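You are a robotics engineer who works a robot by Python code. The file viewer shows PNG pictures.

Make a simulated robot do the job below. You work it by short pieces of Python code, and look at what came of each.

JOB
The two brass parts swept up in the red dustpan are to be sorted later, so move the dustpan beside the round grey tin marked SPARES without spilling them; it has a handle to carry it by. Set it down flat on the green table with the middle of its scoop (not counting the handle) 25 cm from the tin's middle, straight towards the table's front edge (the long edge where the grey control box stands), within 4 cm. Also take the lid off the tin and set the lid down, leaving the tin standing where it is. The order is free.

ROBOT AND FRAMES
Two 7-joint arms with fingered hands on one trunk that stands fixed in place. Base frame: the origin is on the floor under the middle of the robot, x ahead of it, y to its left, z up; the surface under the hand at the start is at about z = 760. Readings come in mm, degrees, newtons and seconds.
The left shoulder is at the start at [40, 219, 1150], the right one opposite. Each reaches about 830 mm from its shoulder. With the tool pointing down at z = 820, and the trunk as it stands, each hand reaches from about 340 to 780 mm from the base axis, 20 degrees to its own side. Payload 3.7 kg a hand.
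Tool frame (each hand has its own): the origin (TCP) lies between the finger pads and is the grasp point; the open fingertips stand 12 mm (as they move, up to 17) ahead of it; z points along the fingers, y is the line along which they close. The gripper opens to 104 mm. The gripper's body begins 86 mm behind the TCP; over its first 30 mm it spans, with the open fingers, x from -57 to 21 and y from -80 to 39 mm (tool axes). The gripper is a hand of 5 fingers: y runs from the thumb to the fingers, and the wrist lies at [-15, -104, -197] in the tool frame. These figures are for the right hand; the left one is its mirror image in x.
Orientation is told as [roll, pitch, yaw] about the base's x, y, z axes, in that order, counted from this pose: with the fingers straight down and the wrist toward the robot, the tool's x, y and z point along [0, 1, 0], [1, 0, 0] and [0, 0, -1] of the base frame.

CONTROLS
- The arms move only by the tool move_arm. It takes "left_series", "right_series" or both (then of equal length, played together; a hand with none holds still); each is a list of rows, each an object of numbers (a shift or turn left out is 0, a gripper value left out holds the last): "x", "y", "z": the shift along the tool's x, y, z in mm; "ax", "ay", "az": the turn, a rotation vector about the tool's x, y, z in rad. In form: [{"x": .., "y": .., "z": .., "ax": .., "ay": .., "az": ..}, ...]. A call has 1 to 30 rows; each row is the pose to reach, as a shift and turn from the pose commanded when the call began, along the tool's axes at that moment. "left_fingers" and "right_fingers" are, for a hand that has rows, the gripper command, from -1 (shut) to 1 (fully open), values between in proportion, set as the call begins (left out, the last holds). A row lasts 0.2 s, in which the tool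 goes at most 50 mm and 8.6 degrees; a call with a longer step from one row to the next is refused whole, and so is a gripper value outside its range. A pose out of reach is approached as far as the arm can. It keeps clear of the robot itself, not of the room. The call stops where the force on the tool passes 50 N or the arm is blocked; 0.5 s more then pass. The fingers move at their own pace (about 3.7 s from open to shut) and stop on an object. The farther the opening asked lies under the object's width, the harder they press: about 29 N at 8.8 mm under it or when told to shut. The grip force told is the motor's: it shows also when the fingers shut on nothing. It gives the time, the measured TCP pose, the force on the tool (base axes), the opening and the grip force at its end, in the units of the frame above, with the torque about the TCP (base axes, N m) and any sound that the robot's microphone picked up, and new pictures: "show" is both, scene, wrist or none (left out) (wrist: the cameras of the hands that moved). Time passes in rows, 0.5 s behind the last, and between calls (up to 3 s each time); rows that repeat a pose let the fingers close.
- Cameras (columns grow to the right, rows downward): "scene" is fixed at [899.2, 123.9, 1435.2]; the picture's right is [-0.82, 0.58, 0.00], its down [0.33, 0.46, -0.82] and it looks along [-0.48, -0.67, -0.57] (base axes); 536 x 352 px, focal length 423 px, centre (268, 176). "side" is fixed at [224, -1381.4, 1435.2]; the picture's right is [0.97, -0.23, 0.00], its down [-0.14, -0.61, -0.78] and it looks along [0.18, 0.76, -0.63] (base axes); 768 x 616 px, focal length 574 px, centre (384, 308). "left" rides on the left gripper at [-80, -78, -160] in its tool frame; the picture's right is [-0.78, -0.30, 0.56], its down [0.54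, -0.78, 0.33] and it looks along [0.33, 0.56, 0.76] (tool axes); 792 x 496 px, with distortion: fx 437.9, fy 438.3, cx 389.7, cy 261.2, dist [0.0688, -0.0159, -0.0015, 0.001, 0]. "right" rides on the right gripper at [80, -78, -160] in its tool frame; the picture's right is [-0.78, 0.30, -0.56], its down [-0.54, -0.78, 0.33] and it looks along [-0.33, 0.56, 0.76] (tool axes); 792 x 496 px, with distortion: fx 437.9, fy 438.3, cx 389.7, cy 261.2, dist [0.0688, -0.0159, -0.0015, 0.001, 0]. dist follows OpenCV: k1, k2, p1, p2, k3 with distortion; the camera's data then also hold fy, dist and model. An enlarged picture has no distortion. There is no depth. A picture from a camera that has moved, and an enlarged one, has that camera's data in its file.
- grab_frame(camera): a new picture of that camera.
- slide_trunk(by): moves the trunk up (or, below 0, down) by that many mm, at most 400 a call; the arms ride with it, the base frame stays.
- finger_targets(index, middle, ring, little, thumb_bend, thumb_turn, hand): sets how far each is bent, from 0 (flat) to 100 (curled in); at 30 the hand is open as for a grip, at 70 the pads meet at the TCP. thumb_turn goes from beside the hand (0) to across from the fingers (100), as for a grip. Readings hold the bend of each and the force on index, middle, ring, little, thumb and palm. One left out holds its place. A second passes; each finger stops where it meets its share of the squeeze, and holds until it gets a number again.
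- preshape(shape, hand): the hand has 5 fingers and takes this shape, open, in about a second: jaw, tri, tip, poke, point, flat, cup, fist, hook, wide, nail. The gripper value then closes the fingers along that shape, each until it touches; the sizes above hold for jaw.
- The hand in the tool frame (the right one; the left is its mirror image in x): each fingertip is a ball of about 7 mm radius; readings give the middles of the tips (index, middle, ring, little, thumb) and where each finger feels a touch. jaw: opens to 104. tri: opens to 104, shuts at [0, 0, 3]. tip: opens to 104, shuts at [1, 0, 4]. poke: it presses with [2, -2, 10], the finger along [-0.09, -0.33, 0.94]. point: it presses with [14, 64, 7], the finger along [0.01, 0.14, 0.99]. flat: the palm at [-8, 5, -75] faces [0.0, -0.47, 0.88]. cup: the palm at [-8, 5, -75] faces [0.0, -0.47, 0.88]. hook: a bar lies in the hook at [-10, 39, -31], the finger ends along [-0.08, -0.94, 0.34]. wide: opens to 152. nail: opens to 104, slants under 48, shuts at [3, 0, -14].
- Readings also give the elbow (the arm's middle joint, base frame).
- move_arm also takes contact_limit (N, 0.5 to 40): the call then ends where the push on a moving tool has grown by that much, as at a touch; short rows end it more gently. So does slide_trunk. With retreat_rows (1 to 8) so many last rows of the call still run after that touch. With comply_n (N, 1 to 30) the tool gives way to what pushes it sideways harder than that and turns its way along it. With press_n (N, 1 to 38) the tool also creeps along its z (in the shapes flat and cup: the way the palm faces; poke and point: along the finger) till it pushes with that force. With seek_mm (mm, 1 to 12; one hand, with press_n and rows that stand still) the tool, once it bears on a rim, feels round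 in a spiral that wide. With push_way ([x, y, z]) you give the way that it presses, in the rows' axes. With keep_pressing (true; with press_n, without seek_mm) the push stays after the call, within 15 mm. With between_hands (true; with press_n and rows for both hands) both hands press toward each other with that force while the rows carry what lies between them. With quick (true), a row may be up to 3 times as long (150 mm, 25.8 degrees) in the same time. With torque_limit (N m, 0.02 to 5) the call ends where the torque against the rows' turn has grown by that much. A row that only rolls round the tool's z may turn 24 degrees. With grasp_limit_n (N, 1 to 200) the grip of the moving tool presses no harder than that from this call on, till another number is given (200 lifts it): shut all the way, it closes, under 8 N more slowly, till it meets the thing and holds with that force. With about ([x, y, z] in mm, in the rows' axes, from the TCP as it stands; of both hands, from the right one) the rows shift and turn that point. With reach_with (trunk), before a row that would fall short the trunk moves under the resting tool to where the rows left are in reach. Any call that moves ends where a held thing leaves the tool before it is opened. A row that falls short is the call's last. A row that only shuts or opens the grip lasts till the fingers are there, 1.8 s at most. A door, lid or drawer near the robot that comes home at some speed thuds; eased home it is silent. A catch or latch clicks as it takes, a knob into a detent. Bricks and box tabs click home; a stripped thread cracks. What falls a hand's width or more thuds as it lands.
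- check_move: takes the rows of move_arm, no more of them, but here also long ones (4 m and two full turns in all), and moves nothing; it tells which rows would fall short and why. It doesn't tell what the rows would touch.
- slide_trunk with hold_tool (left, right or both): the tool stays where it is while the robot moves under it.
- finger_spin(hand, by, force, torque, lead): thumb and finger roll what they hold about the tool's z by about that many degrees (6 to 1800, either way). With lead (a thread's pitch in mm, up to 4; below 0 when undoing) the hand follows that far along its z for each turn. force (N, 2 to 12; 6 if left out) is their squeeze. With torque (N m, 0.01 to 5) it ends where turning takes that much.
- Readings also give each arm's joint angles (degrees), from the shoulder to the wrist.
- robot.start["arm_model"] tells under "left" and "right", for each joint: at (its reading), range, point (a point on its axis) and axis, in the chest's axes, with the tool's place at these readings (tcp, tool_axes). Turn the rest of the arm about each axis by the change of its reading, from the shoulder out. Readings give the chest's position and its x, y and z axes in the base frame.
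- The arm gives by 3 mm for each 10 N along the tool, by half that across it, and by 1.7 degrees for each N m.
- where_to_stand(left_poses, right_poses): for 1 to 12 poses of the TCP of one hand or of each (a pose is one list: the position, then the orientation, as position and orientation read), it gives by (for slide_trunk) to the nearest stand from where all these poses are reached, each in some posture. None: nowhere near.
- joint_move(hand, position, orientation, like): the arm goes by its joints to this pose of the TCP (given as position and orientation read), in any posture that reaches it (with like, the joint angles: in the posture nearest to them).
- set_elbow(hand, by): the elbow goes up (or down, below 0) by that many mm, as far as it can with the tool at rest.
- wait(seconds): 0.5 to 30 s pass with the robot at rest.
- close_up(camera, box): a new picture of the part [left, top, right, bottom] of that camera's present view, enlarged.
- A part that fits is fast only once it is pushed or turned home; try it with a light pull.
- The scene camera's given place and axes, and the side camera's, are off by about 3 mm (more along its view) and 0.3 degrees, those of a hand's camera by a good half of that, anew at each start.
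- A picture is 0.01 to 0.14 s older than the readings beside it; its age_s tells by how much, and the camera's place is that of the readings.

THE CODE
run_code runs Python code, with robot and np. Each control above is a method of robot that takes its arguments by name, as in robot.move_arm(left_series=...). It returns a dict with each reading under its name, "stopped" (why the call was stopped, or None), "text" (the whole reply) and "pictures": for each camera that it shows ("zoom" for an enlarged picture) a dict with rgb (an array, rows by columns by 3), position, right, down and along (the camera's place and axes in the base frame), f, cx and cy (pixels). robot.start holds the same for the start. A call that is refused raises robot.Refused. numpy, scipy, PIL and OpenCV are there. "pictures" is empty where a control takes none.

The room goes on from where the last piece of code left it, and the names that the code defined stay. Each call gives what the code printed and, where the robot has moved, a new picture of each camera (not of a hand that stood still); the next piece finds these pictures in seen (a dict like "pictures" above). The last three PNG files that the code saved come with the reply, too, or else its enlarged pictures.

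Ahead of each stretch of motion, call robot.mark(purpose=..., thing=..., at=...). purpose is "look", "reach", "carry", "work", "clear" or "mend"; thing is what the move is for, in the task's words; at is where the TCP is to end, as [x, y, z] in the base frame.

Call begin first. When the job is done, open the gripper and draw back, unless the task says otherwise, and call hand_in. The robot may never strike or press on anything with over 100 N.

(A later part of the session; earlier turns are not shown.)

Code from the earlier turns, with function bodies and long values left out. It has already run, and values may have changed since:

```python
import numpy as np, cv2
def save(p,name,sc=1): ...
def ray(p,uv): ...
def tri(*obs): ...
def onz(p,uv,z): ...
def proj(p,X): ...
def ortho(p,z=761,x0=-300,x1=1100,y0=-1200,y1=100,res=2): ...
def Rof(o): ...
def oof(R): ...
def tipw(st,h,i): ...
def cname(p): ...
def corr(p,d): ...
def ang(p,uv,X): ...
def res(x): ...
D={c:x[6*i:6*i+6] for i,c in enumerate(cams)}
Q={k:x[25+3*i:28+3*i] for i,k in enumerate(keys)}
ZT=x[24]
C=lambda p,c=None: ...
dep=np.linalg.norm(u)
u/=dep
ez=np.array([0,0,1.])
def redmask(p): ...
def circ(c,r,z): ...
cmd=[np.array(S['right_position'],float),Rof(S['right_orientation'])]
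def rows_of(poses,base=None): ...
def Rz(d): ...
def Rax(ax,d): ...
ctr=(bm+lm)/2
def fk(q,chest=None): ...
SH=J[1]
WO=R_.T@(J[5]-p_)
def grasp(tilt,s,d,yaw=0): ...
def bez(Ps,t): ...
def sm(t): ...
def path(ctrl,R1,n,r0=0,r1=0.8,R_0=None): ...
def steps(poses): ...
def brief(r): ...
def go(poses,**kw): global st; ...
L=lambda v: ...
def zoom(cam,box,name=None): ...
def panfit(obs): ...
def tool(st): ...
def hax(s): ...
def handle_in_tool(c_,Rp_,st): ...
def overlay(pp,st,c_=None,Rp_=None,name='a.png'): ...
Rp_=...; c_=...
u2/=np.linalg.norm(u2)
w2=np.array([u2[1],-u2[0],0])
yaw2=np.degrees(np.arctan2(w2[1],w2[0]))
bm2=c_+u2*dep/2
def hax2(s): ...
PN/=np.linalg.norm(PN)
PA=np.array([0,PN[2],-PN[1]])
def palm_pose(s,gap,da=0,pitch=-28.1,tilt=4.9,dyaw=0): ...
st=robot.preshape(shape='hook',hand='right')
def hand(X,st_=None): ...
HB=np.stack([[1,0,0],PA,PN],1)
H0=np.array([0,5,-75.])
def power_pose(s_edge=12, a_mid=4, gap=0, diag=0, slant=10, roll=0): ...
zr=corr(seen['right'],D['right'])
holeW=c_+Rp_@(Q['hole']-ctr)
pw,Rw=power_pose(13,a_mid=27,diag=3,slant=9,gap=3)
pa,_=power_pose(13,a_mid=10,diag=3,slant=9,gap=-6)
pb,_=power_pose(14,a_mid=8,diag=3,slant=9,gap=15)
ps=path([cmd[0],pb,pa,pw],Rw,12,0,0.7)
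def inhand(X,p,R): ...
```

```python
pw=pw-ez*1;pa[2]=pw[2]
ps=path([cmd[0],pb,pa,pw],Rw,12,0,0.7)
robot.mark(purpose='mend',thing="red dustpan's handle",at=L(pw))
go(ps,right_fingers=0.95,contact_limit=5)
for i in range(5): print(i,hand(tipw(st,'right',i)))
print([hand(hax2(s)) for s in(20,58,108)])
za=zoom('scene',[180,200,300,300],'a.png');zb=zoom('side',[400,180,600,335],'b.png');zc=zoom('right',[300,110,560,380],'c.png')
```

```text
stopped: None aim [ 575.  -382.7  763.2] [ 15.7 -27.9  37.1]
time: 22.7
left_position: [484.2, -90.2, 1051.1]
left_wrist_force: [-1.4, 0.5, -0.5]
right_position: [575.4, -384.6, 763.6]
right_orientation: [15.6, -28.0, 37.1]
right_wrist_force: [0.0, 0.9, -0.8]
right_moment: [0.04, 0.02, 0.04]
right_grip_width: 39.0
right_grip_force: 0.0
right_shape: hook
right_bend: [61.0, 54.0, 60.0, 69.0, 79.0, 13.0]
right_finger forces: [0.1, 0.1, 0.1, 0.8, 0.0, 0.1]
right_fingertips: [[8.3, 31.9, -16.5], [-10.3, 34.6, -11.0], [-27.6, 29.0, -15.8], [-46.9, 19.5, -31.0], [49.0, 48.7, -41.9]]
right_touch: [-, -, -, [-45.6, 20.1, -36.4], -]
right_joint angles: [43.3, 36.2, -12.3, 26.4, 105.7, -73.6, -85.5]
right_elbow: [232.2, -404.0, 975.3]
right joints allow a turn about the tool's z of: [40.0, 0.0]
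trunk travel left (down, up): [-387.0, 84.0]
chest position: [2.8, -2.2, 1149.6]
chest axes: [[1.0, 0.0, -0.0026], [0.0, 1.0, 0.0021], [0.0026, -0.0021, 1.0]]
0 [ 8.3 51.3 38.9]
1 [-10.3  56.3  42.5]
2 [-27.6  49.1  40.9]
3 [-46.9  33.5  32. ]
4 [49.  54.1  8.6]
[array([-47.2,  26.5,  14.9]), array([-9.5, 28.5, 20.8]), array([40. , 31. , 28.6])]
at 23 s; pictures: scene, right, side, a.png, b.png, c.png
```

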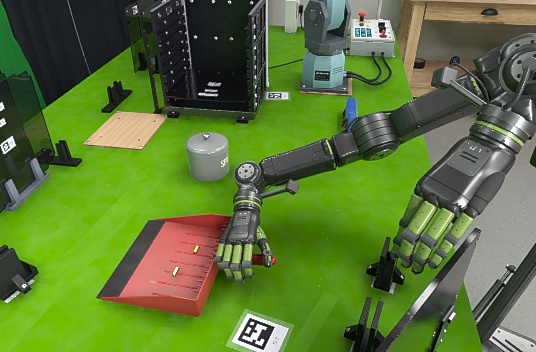

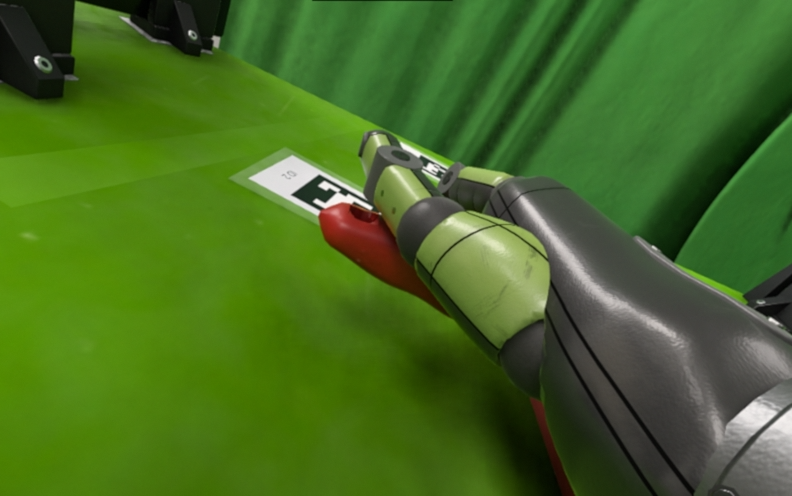

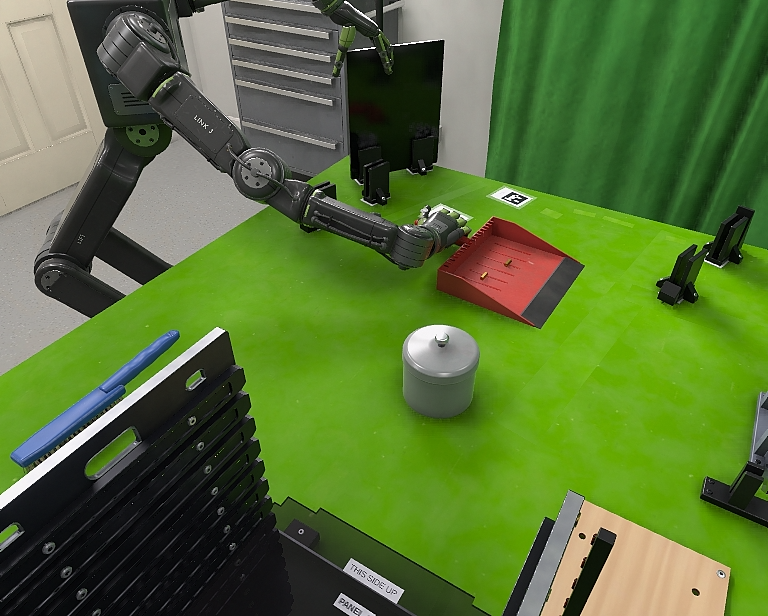

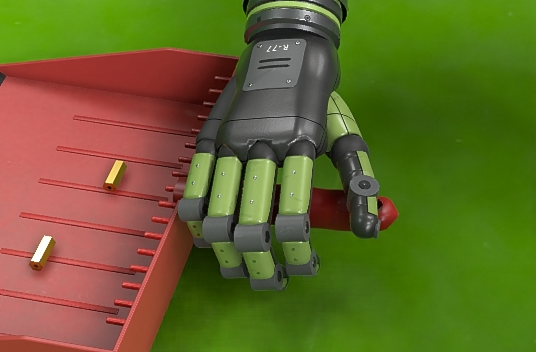

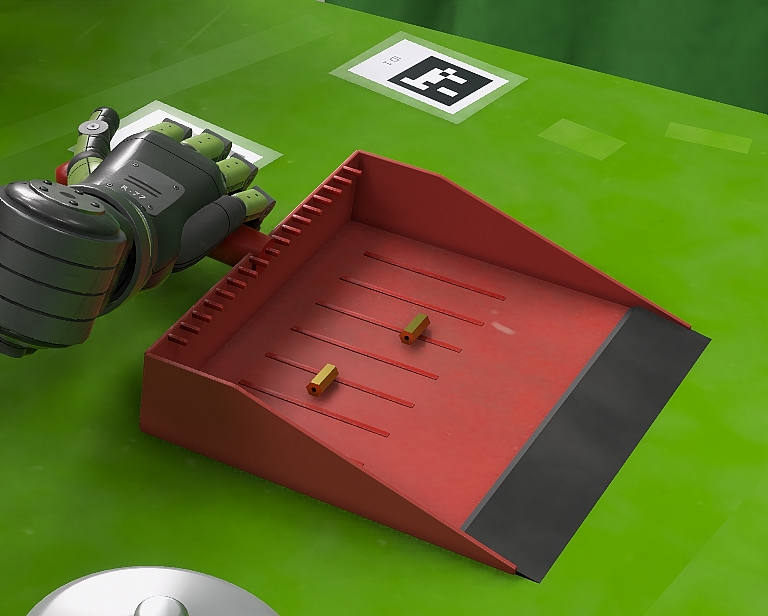

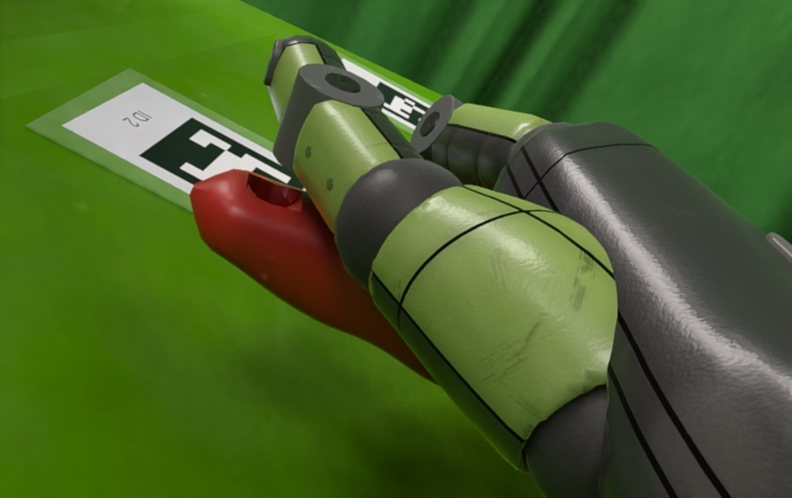

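```python
def touches(st):
    for i,t in enumerate(st.get('right_touch') or []):
        try: print('touch',i,HB.T@(np.array(t,float)-H0),'tip',HB.T@(np.array(st['right_fingertips'][i])-H0),st['right_finger forces'][i])
        except Exception: print('touch',i,t)
robot.mark(purpose='mend',thing="red dustpan's handle",at=L(pw))
go([(cmd[0].copy(),cmd[1])]*2,right_fingers=-1)
touches(st)
za=zoom('scene',[75,200,295,340],'a.png');zb=zoom('side',[400,180,600,335],'b.png');zc=zoom('right',[300,110,560,380],'c.png')
```

```text
stopped: None aim [ 575.  -382.7  763.2] [ 15.7 -27.9  37.1]
time: 24.8
left_position: [484.2, -90.1, 1051.1]
left_wrist_force: [-1.0, 0.1, -0.1]
right_position: [575.3, -383.3, 763.3]
right_orientation: [15.5, -28.0, 37.1]
right_wrist_force: [0.6, 0.3, 0.2]
right_mean force: [0.19, 0.33, 0.08]
right_moment: [0.01, -0.01, -0.03]
right_grip_width: 15.6
right_grip_force: 28.7
right_shape: hook
right_bend: [82.0, 91.0, 85.0, 77.0, 79.0, 13.0]
right_finger forces: [0.1, 0.5, 0.1, 0.1, 0.0, 0.0]
right_fingertips: [[7.1, 9.1, -34.6], [-10.4, 3.2, -46.9], [-26.6, 2.9, -42.9], [-44.7, 10.3, -40.0], [41.4, 52.0, -42.2]]
right_touch: [-, [-13.6, -3.2, -50.8], -, -, -]
right_joint angles: [42.7, 36.4, -12.2, 27.3, 105.8, -73.4, -85.1]
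right_elbow: [226.9, -402.4, 975.7]
right joints allow a turn about the tool's z of: [40.0, 0.0]
trunk travel left (down, up): [-387.0, 84.0]
chest position: [2.8, -2.1, 1149.6]
chest axes: [[1.0, 0.0, -0.0026], [0.0, 1.0, 0.0021], [0.0026, -0.0021, 1.0]]
touch 0 [nan nan nan] tip [ 7.1 22.6 33.7] 0.1
touch 1 [-13.6   4.2  25.2] tip [-10.4  11.7  25.6] 0.5
touch 2 [nan nan nan] tip [-26.6  13.3  29.3] 0.1
touch 3 [nan nan nan] tip [-44.7  21.2  28.4] 0.1
touch 4 [nan nan nan] tip [41.4 56.9  6.8] 0.0
at 25 s; pictures: scene, right, side, a.png, b.png, c.png
```

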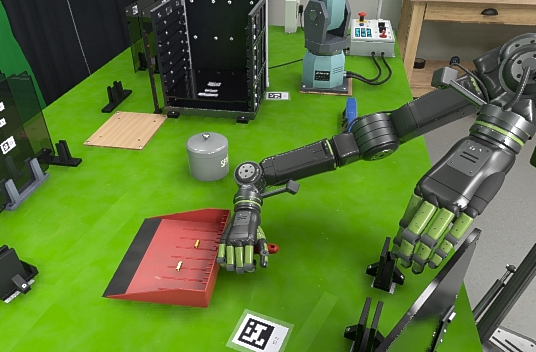

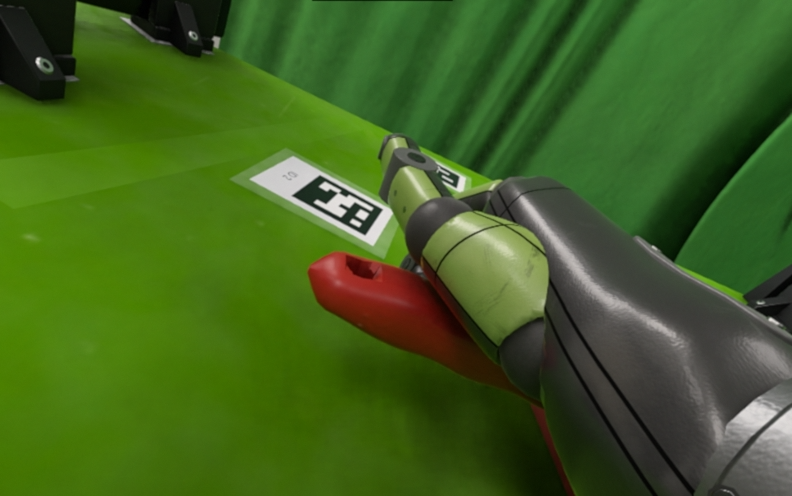

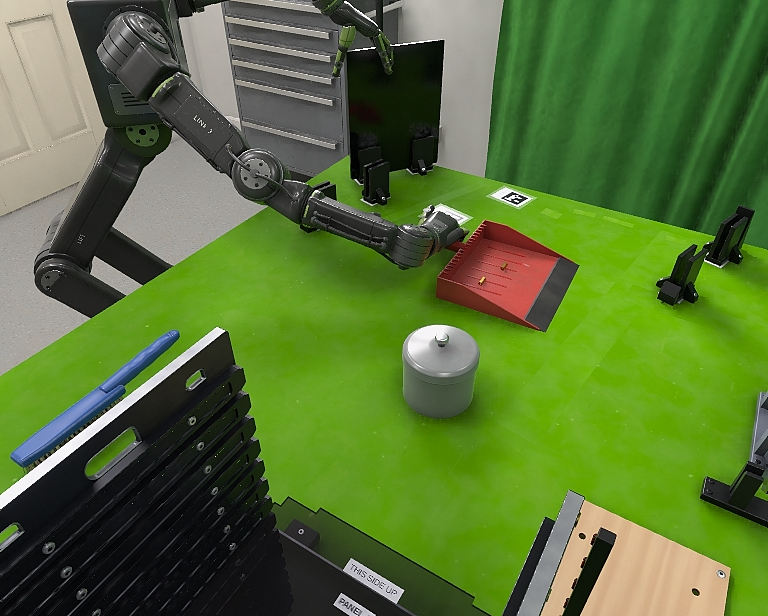

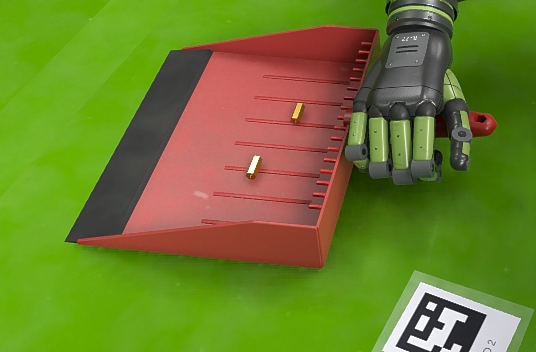

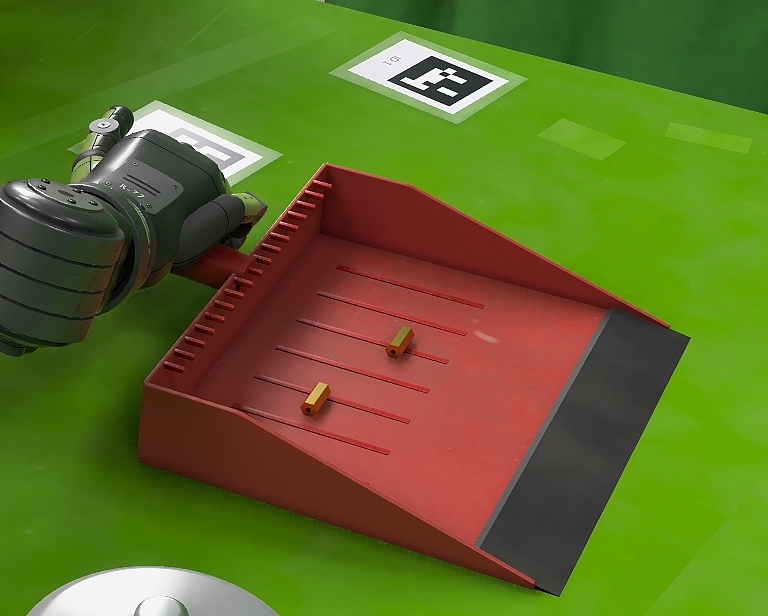

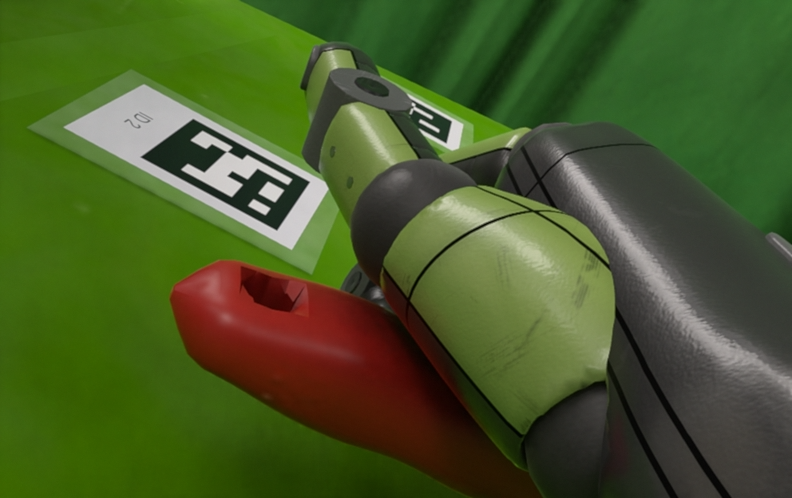

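```python
c_,Rp_=panfit([('lipL',za,(65,241)),('lipR',za,(171,50)),('backtopL',za,(317,227)),('backbotL',za,(322,268)),('backtopR',za,(377,29)),('hole',za,(480,118)),('lipL',zb,(690,337)),('lipR',zb,(559,596)),('backtopL',zb,(327,163)),('backtopR',zb,(144,383)),('backbotR',zb,(139,461))])
def setpan(c_,Rp_):
    global u2,w2,yaw2,bm2,holeW
    u2=Rp_@u;u2[2]=0;u2/=np.linalg.norm(u2);w2=np.array([u2[1],-u2[0],0]);yaw2=np.degrees(np.arctan2(w2[1],w2[0]))
    bm2=c_+u2*dep/2;bm2[2]=ZT;holeW=c_+Rp_@(Q['hole']-ctr)
setpan(c_,Rp_)
for s in(0,20,40,58,76,108): print(s,hand(hax2(s)))
print(ang(zc,(274,289),holeW))
overlay(zc,st,c_,Rp_,'a.png')
z2=zoom('scene',[200,215,290,285]);overlay(z2,st,c_,Rp_,'b.png')
z3=zoom('left',[680,40,792,200]);overlay(z3,st,c_,Rp_,'c.png')
```

```text
centre [ 685.8 -537.6  761.2] roll,pitch(lip down +),yaw [-0.  -0.   1.1] max res 1.0 corner z [761.4, 761.4, 761.0, 761.0]
0 [-68.9  -3.7  10.8]
20 [-49.1  -4.9  13.8]
40 [-29.3  -6.   16.8]
58 [-11.5  -7.1  19.6]
76 [ 6.3 -8.1 22.3]
108 [ 38.  -10.   27.2]
[0.4 0.7 1.2]
at 25 s; pictures: a.png, b.png, c.png
```

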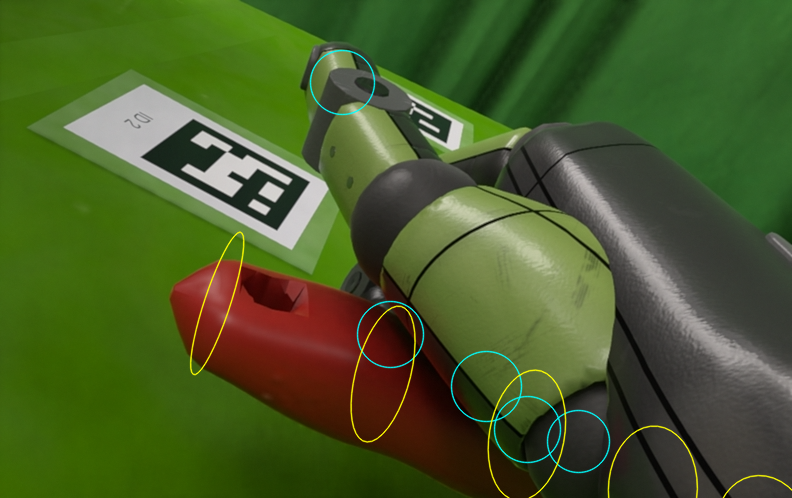

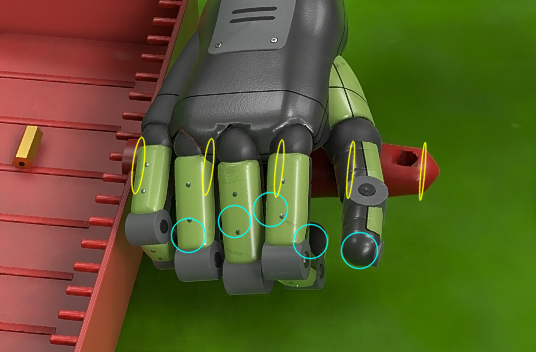

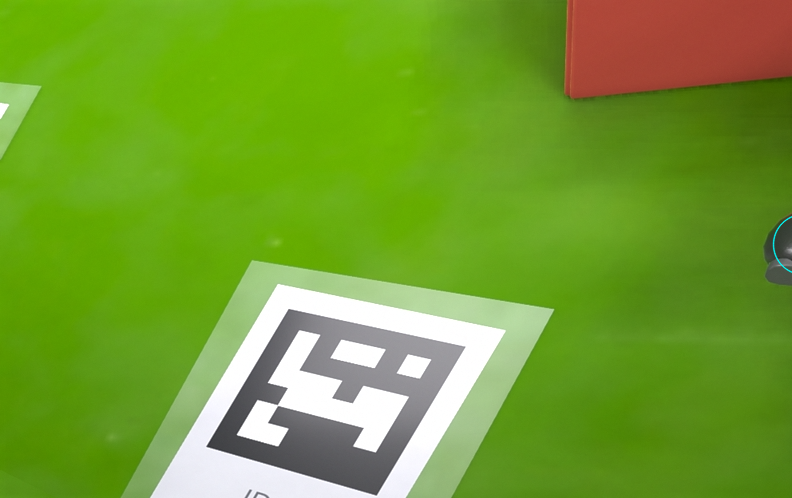

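```python
robot.mark(purpose='mend',thing="red dustpan's handle",at=L(pw))
st=robot.finger_targets(index=80,middle=81,ring=80,little=79,hand='right');brief(st)
for i in range(5): print(i,hand(tipw(st,'right',i)),tipw(st,'right',i))
za=zoom('scene',[180,200,300,300],'a.png');zb=zoom('side',[400,180,600,335],'b.png');zc=zoom('right',[300,110,560,420],'c.png')
```

```text
time: 26.1
left_position: [484.1, -90.2, 1051.2]
left_wrist_force: [-0.4, 0.4, 0.3]
right_position: [575.3, -383.4, 763.4]
right_orientation: [15.5, -28.0, 37.1]
right_wrist_force: [0.4, 0.1, 0.5]
right_mean force: [0.38, 0.16, -0.19]
right_moment: [0.0, 0.01, 0.01]
right_grip_width: 61.3
right_grip_force: 0.2
right_shape: fingers
right_bend: [88.0, 86.0, 87.0, 82.0, 81.0, 13.0]
right_finger forces: [0.0, 0.1, 0.0, 0.0, 0.0, 0.1]
right_fingertips: [[4.7, -14.5, -35.2], [-8.6, -4.5, -34.5], [-26.3, -14.5, -37.9], [-39.9, -9.9, -35.3], [39.6, 51.9, -42.7]]
right_joint angles: [42.7, 36.4, -12.2, 27.3, 105.8, -73.4, -85.1]
right_elbow: [226.9, -402.4, 975.7]
trunk travel left (down, up): [-387.0, 84.0]
chest position: [2.7, -2.2, 1149.6]
chest axes: [[1.0, 0.0, -0.0025], [0.0001, 1.0, 0.0022], [0.0025, -0.0022, 1.0]]
0 [ 4.7  1.5 44.3] [ 554.9 -405.   787.7]
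1 [-8.6 10.7 40.2] [ 571.1 -408.5  788.6]
2 [-26.3   0.3  41.9] [ 575.4 -427.8  782.6]
3 [-39.9   5.6  42. ] [ 588.5 -433.5  779.4]
4 [39.6 56.6  6.4] [ 576.3 -349.1  833.4]
at 26 s; pictures: scene, right, side, a.png, b.png, c.png
```

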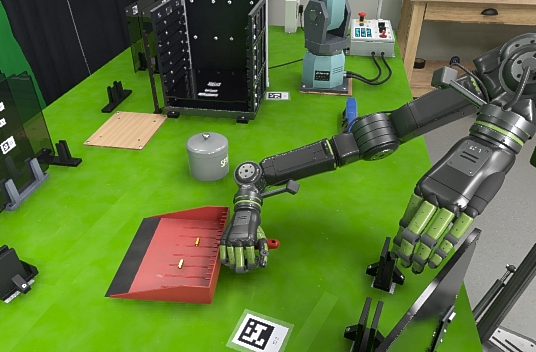

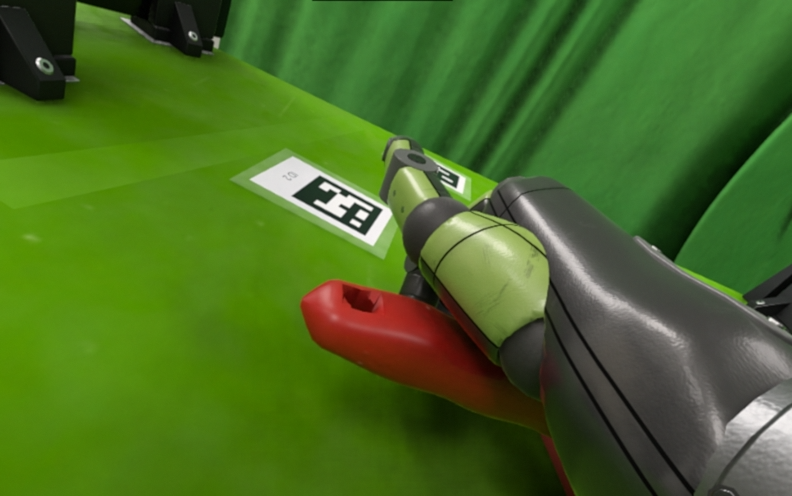

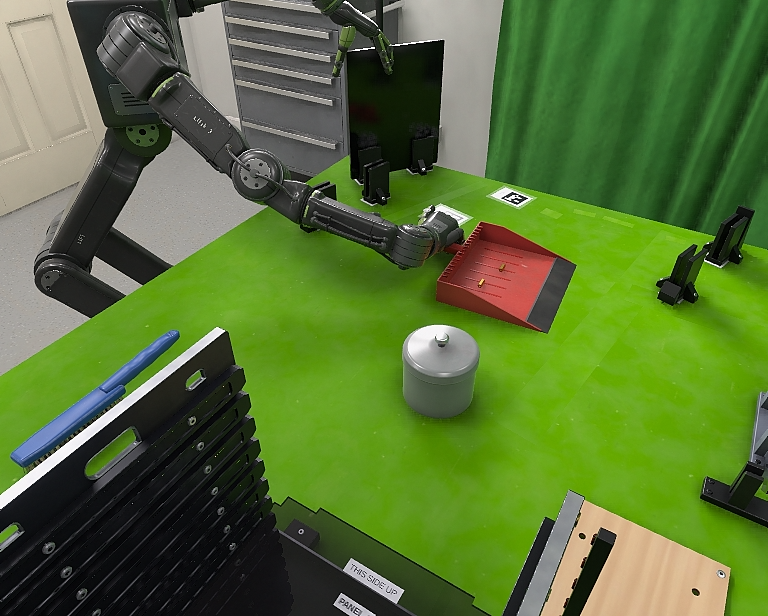

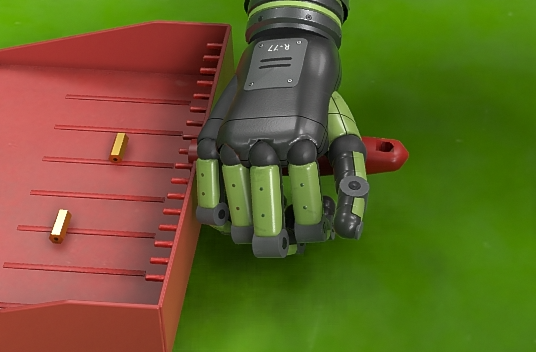

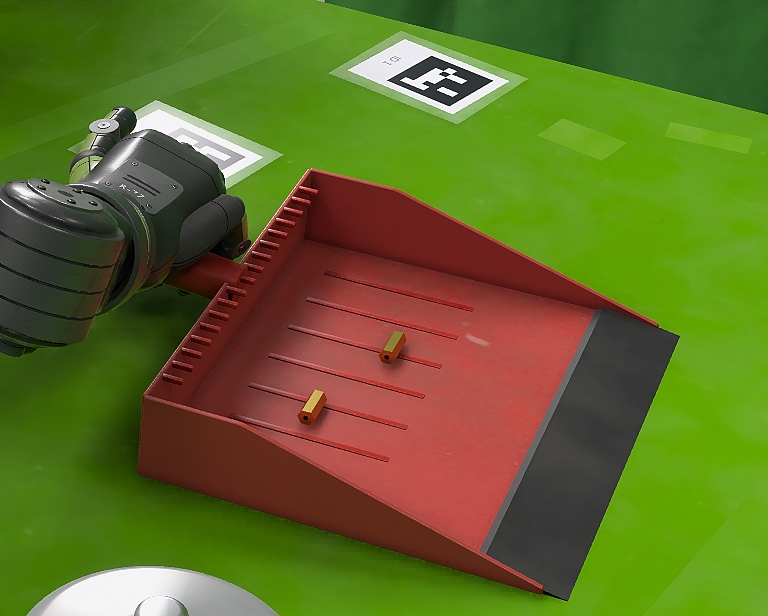

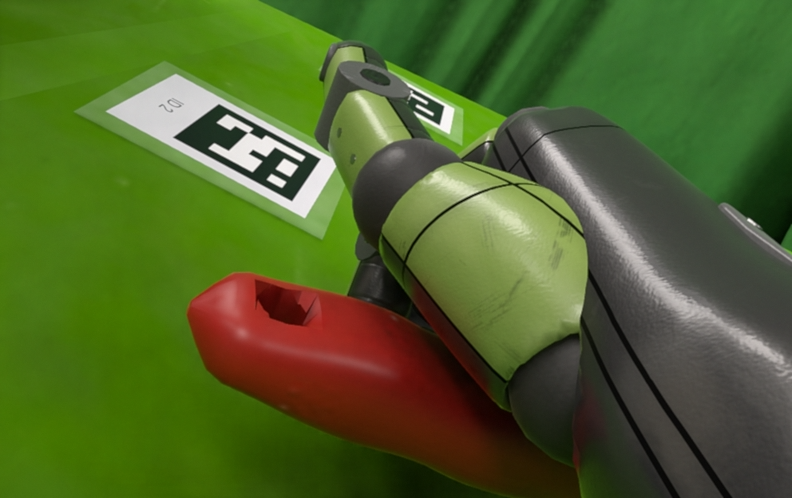

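```python
st=robot.wait(seconds=0.5);print(st['time'],st['right_bend'],st['right_finger forces'])
for i in range(5): print(i,hand(tipw(st,'right',i)),tipw(st,'right',i))
za=zoom('scene',[75,190,295,335],'a.png');zb=zoom('side',[400,180,600,335],'b.png');zc=zoom('scene',[200,215,290,285],'c.png')
```

```text
26.6 [85.0, 86.0, 83.0, 81.0, 81.0, 13.0] [0.0, 0.0, 0.0, 0.0, 0.1, 0.0]
0 [ 4.7  4.  52.6] [ 555.3 -401.9  779.5]
1 [-8.6  7.4 45.6] [ 567.9 -410.   783.2]
2 [-24.7   5.9  49. ] [ 577.3 -421.6  776.1]
3 [-40.4   8.5  47.5] [ 590.  -430.9  773.9]
4 [39.6 56.6  6.4] [ 576.3 -349.2  833.3]
at 27 s; pictures: scene, side, a.png, b.png, c.png
```

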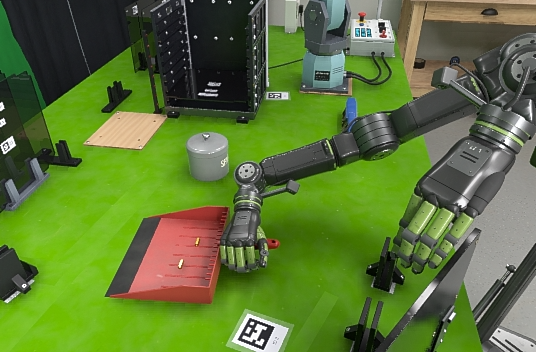

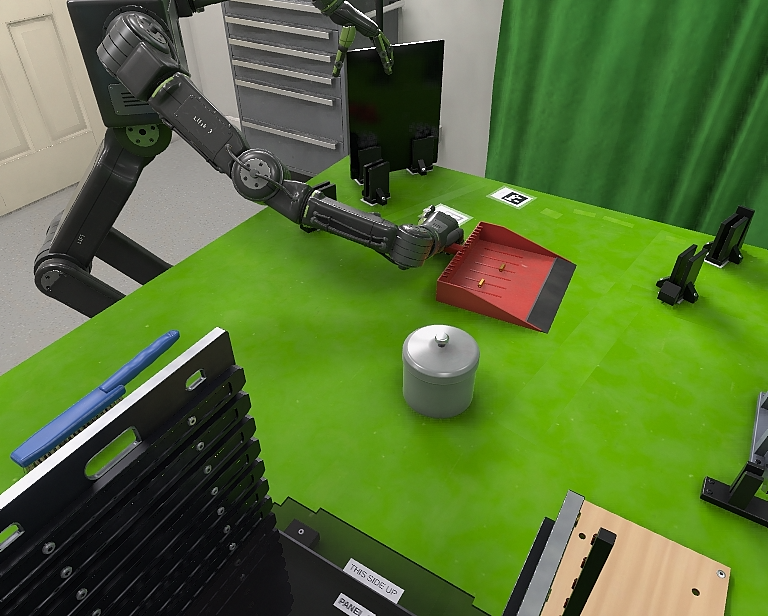

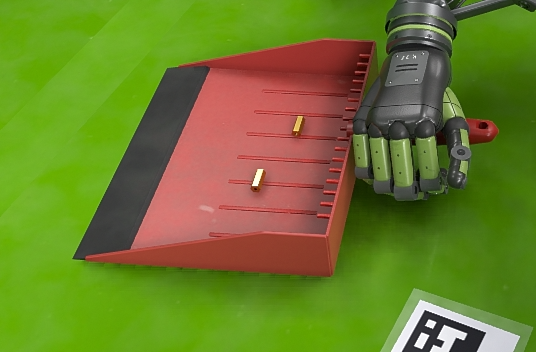

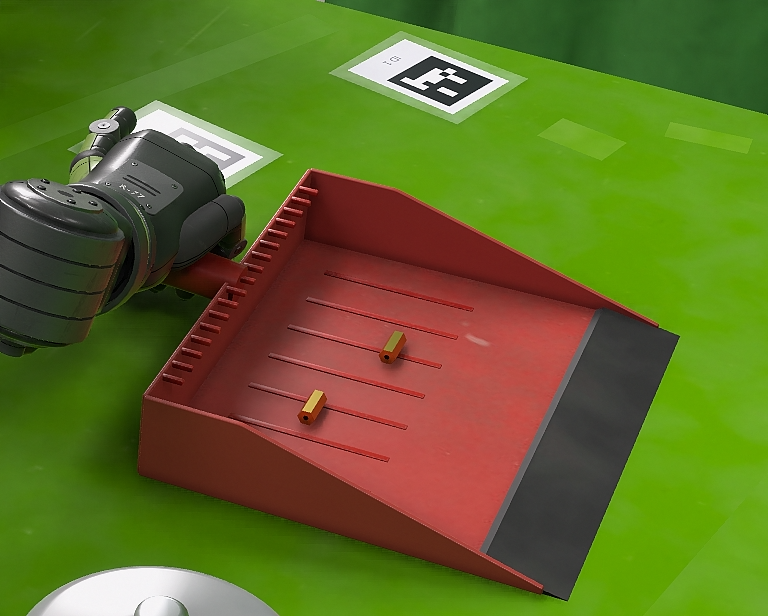

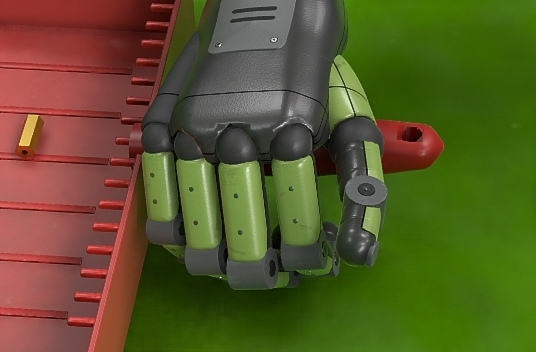

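```python
c_,Rp_=panfit([('lipL',za,(73,259)),('lipR',za,(166,68)),('backtopL',za,(327,236)),('backbotL',za,(332,276)),('backtopR',za,(374,41)),('hole',za,(484,125)),('lipL',zb,(679,336)),('lipR',zb,(568,600)),('backtopL',zb,(310,168)),('backtopR',zb,(143,395)),('backbotR',zb,(138,473))])
setpan(c_,Rp_)
for s in(0,20,40,58,76,108): print(s,hand(hax2(s)))
print('litPIPdisc',[hand(x) if i==0 else x for i,x in enumerate(tri((zc,(147,232)),(zb,(241,249))))])
def onx(p,uv,x):
    o,d=ray(p,uv);a=hand(o);b=hand(o+d)-a;return a+b*(x-a[0])/b[0]
print('midPIP',onx(zc,(272,268),-1),'idxPIP',onx(zc,(324,255),19))
for dg,se in((0,13),(3,13),(3,17),(6,17),(8,20)):
    p,R=power_pose(se,a_mid=0,diag=dg,slant=9,gap=1.5);W=p+R@WO
    print(dg,se,p,oof(R),round(np.linalg.norm(W-SH)),robot.check_move(right_series=rows_of([(p,R)]))['text'].split('\n')[0])
```

```text
centre [ 681.6 -540.9  761.2] roll,pitch(lip down +),yaw [ 0.1 -0.   3.5] max res 1.1 corner z [761.3, 761.7, 760.7, 761.2]
0 [-68.6 -13.4  10.7]
20 [-48.8 -15.4  13.7]
40 [-29.1 -17.5  16.7]
58 [-11.3 -19.3  19.5]
76 [  6.5 -21.1  22.2]
108 [ 38.  -24.3  27. ]
litPIPdisc [array([-57. ,  27.4,  19.5]), array([1.3, 1.3])]
midPIP [-1.  46.6 24.2] idxPIP [19.  39.8 25.1]
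0 13 [ 557.5 -397.2  762.6] [ 15.6 -27.2  42.9] 618 right hand would fall short: row 1 (row 1: the arm is stretched; short by 6.0 mm and 1.0 degrees; the last pose is in reach with the trunk moved by -150.0 mm; with reach_with the robot looks for a place from which the rows are in reach)
3 13 [ 555.7 -396.9  763. ] [ 15.7 -27.9  45.8] 626 right hand would fall short: row 1 (row 1: the arm is stretched; short by 12.0 mm and 4.0 degrees; the last pose is in reach with the trunk moved by -50.0 mm; with reach_with the robot looks for a place from which the rows are in reach)
3 17 [ 552.6 -394.4  763.4] [ 15.7 -27.9  45.8] 623 right hand would fall short: row 1 (row 1: the arm is stretched; short by 11.0 mm and 4.0 degrees; the last pose is in reach with the trunk moved by -50.0 mm; with reach_with the robot looks for a place from which the rows are in reach)
6 17 [ 550.7 -394.2  763.7] [ 15.7 -28.7  48.7] 630 right hand would fall short: row 1 (row 1: the arm is stretched; short by 17.0 mm and 7.0 degrees; the last pose is in reach with the trunk moved by -50.0 mm; with reach_with the robot looks for a place from which the rows are in reach)
8 20 [ 547.  -392.1  764.2] [ 15.7 -29.1  50.7] 633 right hand would fall short: row 1 (row 1: joint 4 at its end (1 is at the shoulder); short by 19.0 mm and 9.0 degrees; the last pose is in reach with the trunk moved by -50.0 mm; with reach_with the robot looks for a place from which the rows are in reach)
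at 27 s; pictures: scene, side
```

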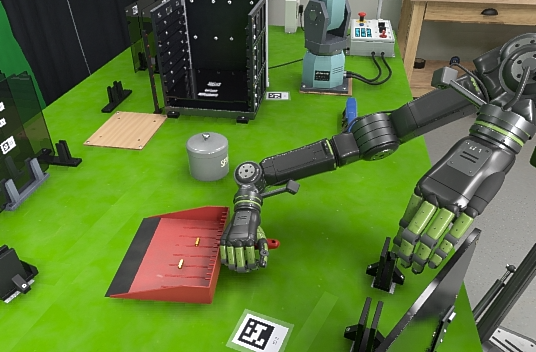

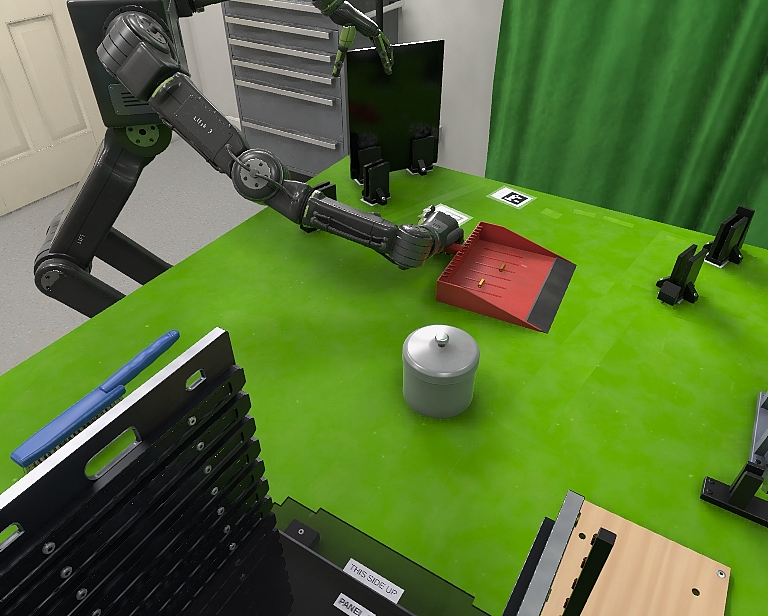

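```python
pw,Rw=power_pose(14,a_mid=-4,diag=-4.5,slant=9,gap=1.3)
print(pw,oof(Rw),np.linalg.norm(pw+Rw@WO-SH),cmd[0],[inhand(hax2(s),pw,Rw) for s in(20,58,92)])
ps=path([cmd[0],pw],Rw,5,0,1)
ck=robot.check_move(right_series=rows_of(ps))['text'];print(ck)
if ck.startswith('every'):
    robot.mark(purpose='mend',thing="red dustpan's handle",at=L(pw))
    go(ps)
    touches(st)
    for i in range(5): print(i,hand(tipw(st,'right',i)),tipw(st,'right',i))
    print([hand(hax2(s)) for s in(20,58,92)])
    za=zoom('scene',[75,190,295,335],'a.png');zb=zoom('side',[400,180,600,335],'b.png');zc=zoom('right',[300,110,560,420],'c.png')
```

```text
[ 562.1 -394.2  761.9] [ 15.4 -26.2  38.6] 606.0759839540507 [ 575.  -382.7  763.2] [array([-49.4,  -1.5,  13.2]), array([-11.8,  -4.5,  19.1]), array([21.8, -7.1, 24.5])]
every row is in reach
right fingertips at the last pose, as now bent (base frame): [[542.0, -413.0, 780.0], [556.0, -421.0, 783.0], [565.0, -433.0, 776.0], [578.0, -442.0, 773.0], [563.0, -359.0, 832.0]]
stopped: None aim [ 562.1 -394.2  761.9] [ 15.4 -26.2  38.6]
time: 28.1
left_position: [484.2, -89.9, 1051.1]
left_wrist_force: [-0.5, -0.7, 1.0]
right_position: [561.7, -393.9, 762.6]
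right_orientation: [15.1, -26.3, 38.7]
right_wrist_force: [-0.8, 0.6, 0.7]
right_moment: [-0.04, 0.0, 0.04]
right_grip_width: 64.2
right_grip_force: 1.0
right_shape: fingers
right_bend: [80.0, 81.0, 80.0, 79.0, 81.0, 13.0]
right_finger forces: [0.0, 0.0, 0.0, 0.8, 0.0, 0.0]
right_fingertips: [[4.0, -11.8, -13.6], [-10.2, -10.7, -18.4], [-25.8, -10.9, -19.8], [-42.1, -8.2, -25.8], [39.6, 51.9, -42.7]]
right_touch: [-, -, -, [-52.5, 12.4, -66.9], -]
right_joint angles: [42.0, 38.0, -12.6, 28.4, 105.1, -75.3, -84.7]
right_elbow: [224.2, -412.0, 976.1]
right joints allow a turn about the tool's z of: [50.0, 0.0]
trunk travel left (down, up): [-387.0, 84.0]
chest position: [2.7, -2.0, 1149.6]
chest axes: [[1.0, 0.0001, -0.0025], [-0.0001, 1.0, 0.002], [0.0025, -0.002, 1.0]]
touch 0 [nan nan nan] tip [ 4.  14.1 62.1] 0.0
touch 1 [nan nan nan] tip [-10.2  12.8  57.3] 0.0
touch 2 [nan nan nan] tip [-25.8  12.   56.2] 0.0
touch 3 [-52.5  10.3   3.7] tip [-42.1  11.5  49.6] 0.8
touch 4 [nan nan nan] tip [39.6 56.6  6.4] 0.0
0 [ 4.  14.1 62.1] [ 548.3 -404.2  770.1]
1 [-10.2  12.8  57.3] [ 558.1 -415.5  771.4]
2 [-25.8  12.   56.2] [ 568.6 -426.9  768.9]
3 [-42.1  11.5  49.6] [ 580.8 -439.3  771.5]
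4 [39.6 56.6  6.4] [ 563.2 -357.9  831.8]
[array([-50.3,  -1.2,  14. ]), array([-12.8,  -4.2,  19.7]), array([20.9, -6.9, 24.9])]
at 28 s; pictures: scene, right, side, a.png, b.png, c.png
```

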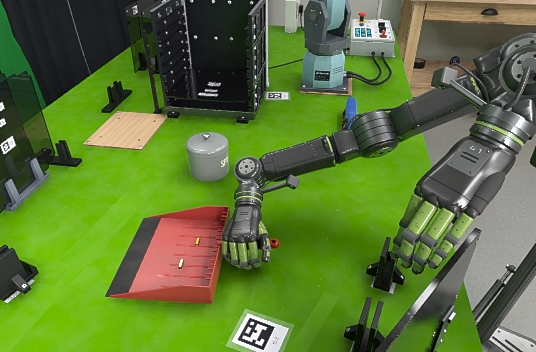

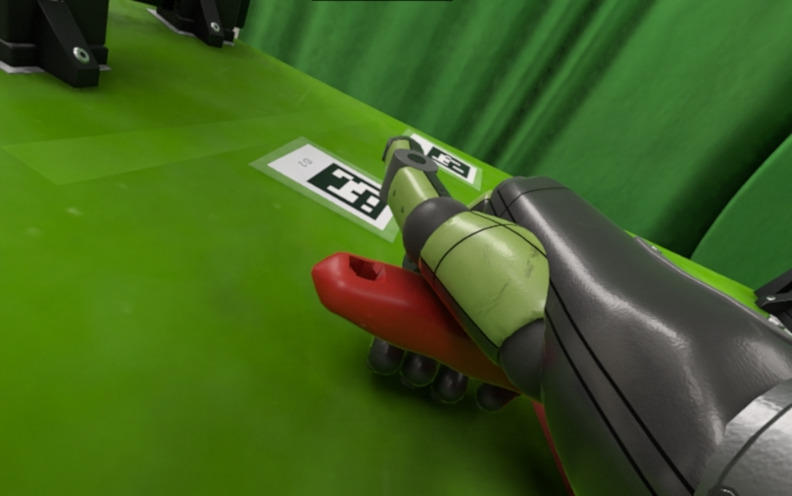

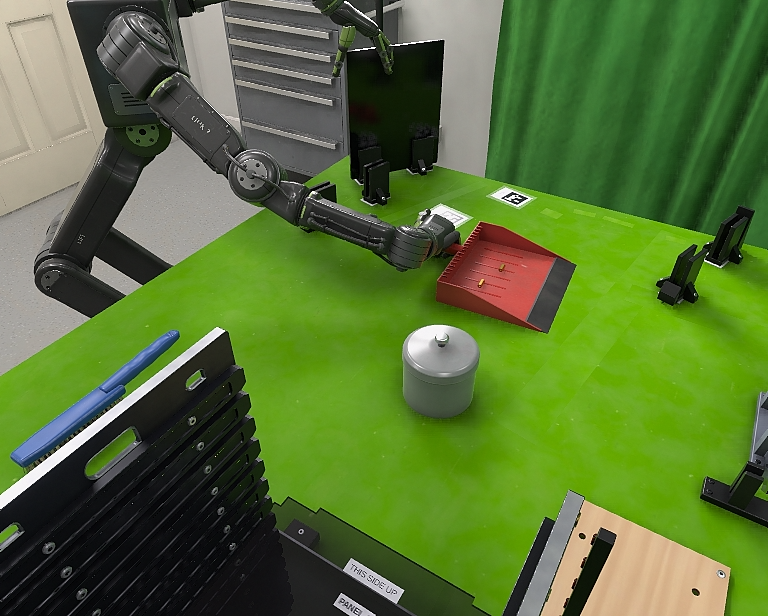

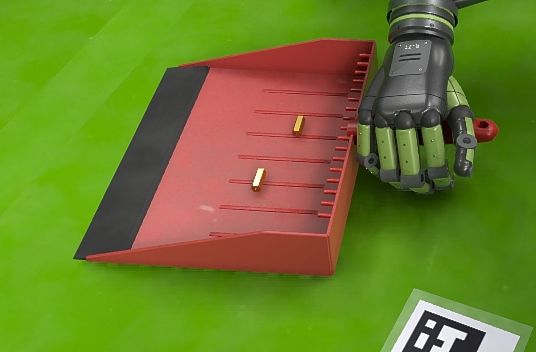

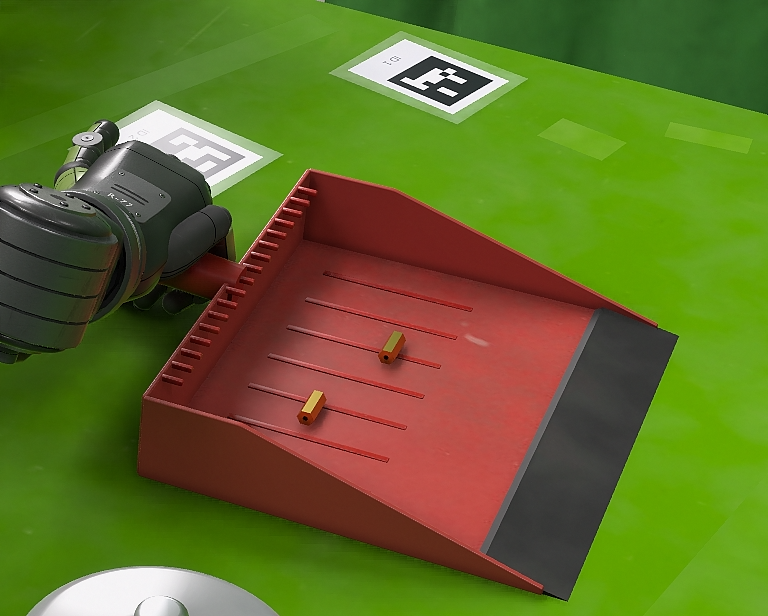

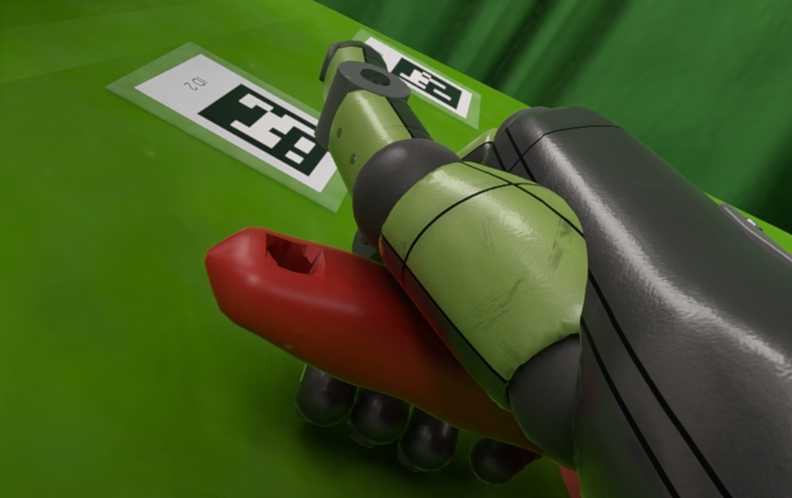

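```python
robot.mark(purpose='mend',thing="red dustpan's handle",at=L(pw))
st=robot.finger_targets(index=100,middle=100,ring=100,hand='right')
def fs(st):
    print('t',st['time'],st['right_bend'],st['right_finger forces'],'F',st.get('right_mean force'),'M',st['right_moment'],'grip',st['right_grip_force']);touches(st)
fs(st)
for k in range(4):
    if min(st['right_finger forces'][:3])>2: break
    st=robot.wait(seconds=0.7);fs(st)
za=zoom('scene',[75,190,295,335],'a.png');zb=zoom('side',[400,180,600,335],'b.png');zc=zoom('right',[300,110,560,420],'c.png')
```

```text
t 29.5 [88.0, 93.0, 92.0, 79.0, 81.0, 13.0] [0.0, 1.0, 0.5, 0.5, 0.0, 0.1] F [0.16, 0.23, 0.02] M [0.03, -0.05, 0.02] grip 1.5
touch 0 [nan nan nan] tip [ 3.6  0.2 47.7] 0.0
touch 1 [-9.6 -5.6 31.2] tip [-9.2 -5.9 38.4] 1.0
touch 2 [-22.  -11.1  30.2] tip [-23.2 -10.5  35.8] 0.5
touch 3 [-51.6   8.7   3.1] tip [-42.1  11.5  49.6] 0.5
touch 4 [nan nan nan] tip [39.6 56.6  6.4] 0.0
t 30.2 [92.0, 95.0, 94.0, 78.0, 81.0, 13.0] [0.1, 6.8, 6.4, 1.9, 9.5, 0.0] F [0.19, 0.04, -0.1] M [0.33, 0.2, -0.03] grip 12.4
touch 0 [nan nan nan] tip [ 4.2 -3.3 37.9] 0.1
touch 1 [-8.9 -5.1 28.4] tip [-10.2  -4.9  32.3] 6.8
touch 2 [-23.   -9.5  26.1] tip [-23.8 -10.7  29.5] 6.4
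touch 3 [-48.4   9.7   0.3] tip [-41.4  13.9  50.9] 1.9
touch 4 [25.7 -2.3 12.6] tip [39.3 57.2  4.9] 9.5
t 30.9 [93.0, 95.0, 95.0, 82.0, 81.0, 12.0] [7.9, 7.5, 5.6, 3.6, 16.1, 0.0] F [0.03, -0.09, 0.16] M [0.32, 0.25, -0.03] grip 20.5
touch 0 [ 5.4 -2.5 30.9] tip [ 5.3 -2.9 34.4] 7.9
touch 1 [-8.4 -5.5 27.2] tip [-10.8  -6.2  33. ] 7.5
touch 2 [-22.9  -9.8  25.5] tip [-23.8 -10.7  29.5] 5.6
touch 3 [-48.5   8.6  -1.1] tip [-40.6   5.3  47.4] 3.6
touch 4 [25.9 -2.3 11.4] tip [39.3 57.2  4.9] 16.1
at 31 s; pictures: scene, right, side, a.png, b.png, c.png
```

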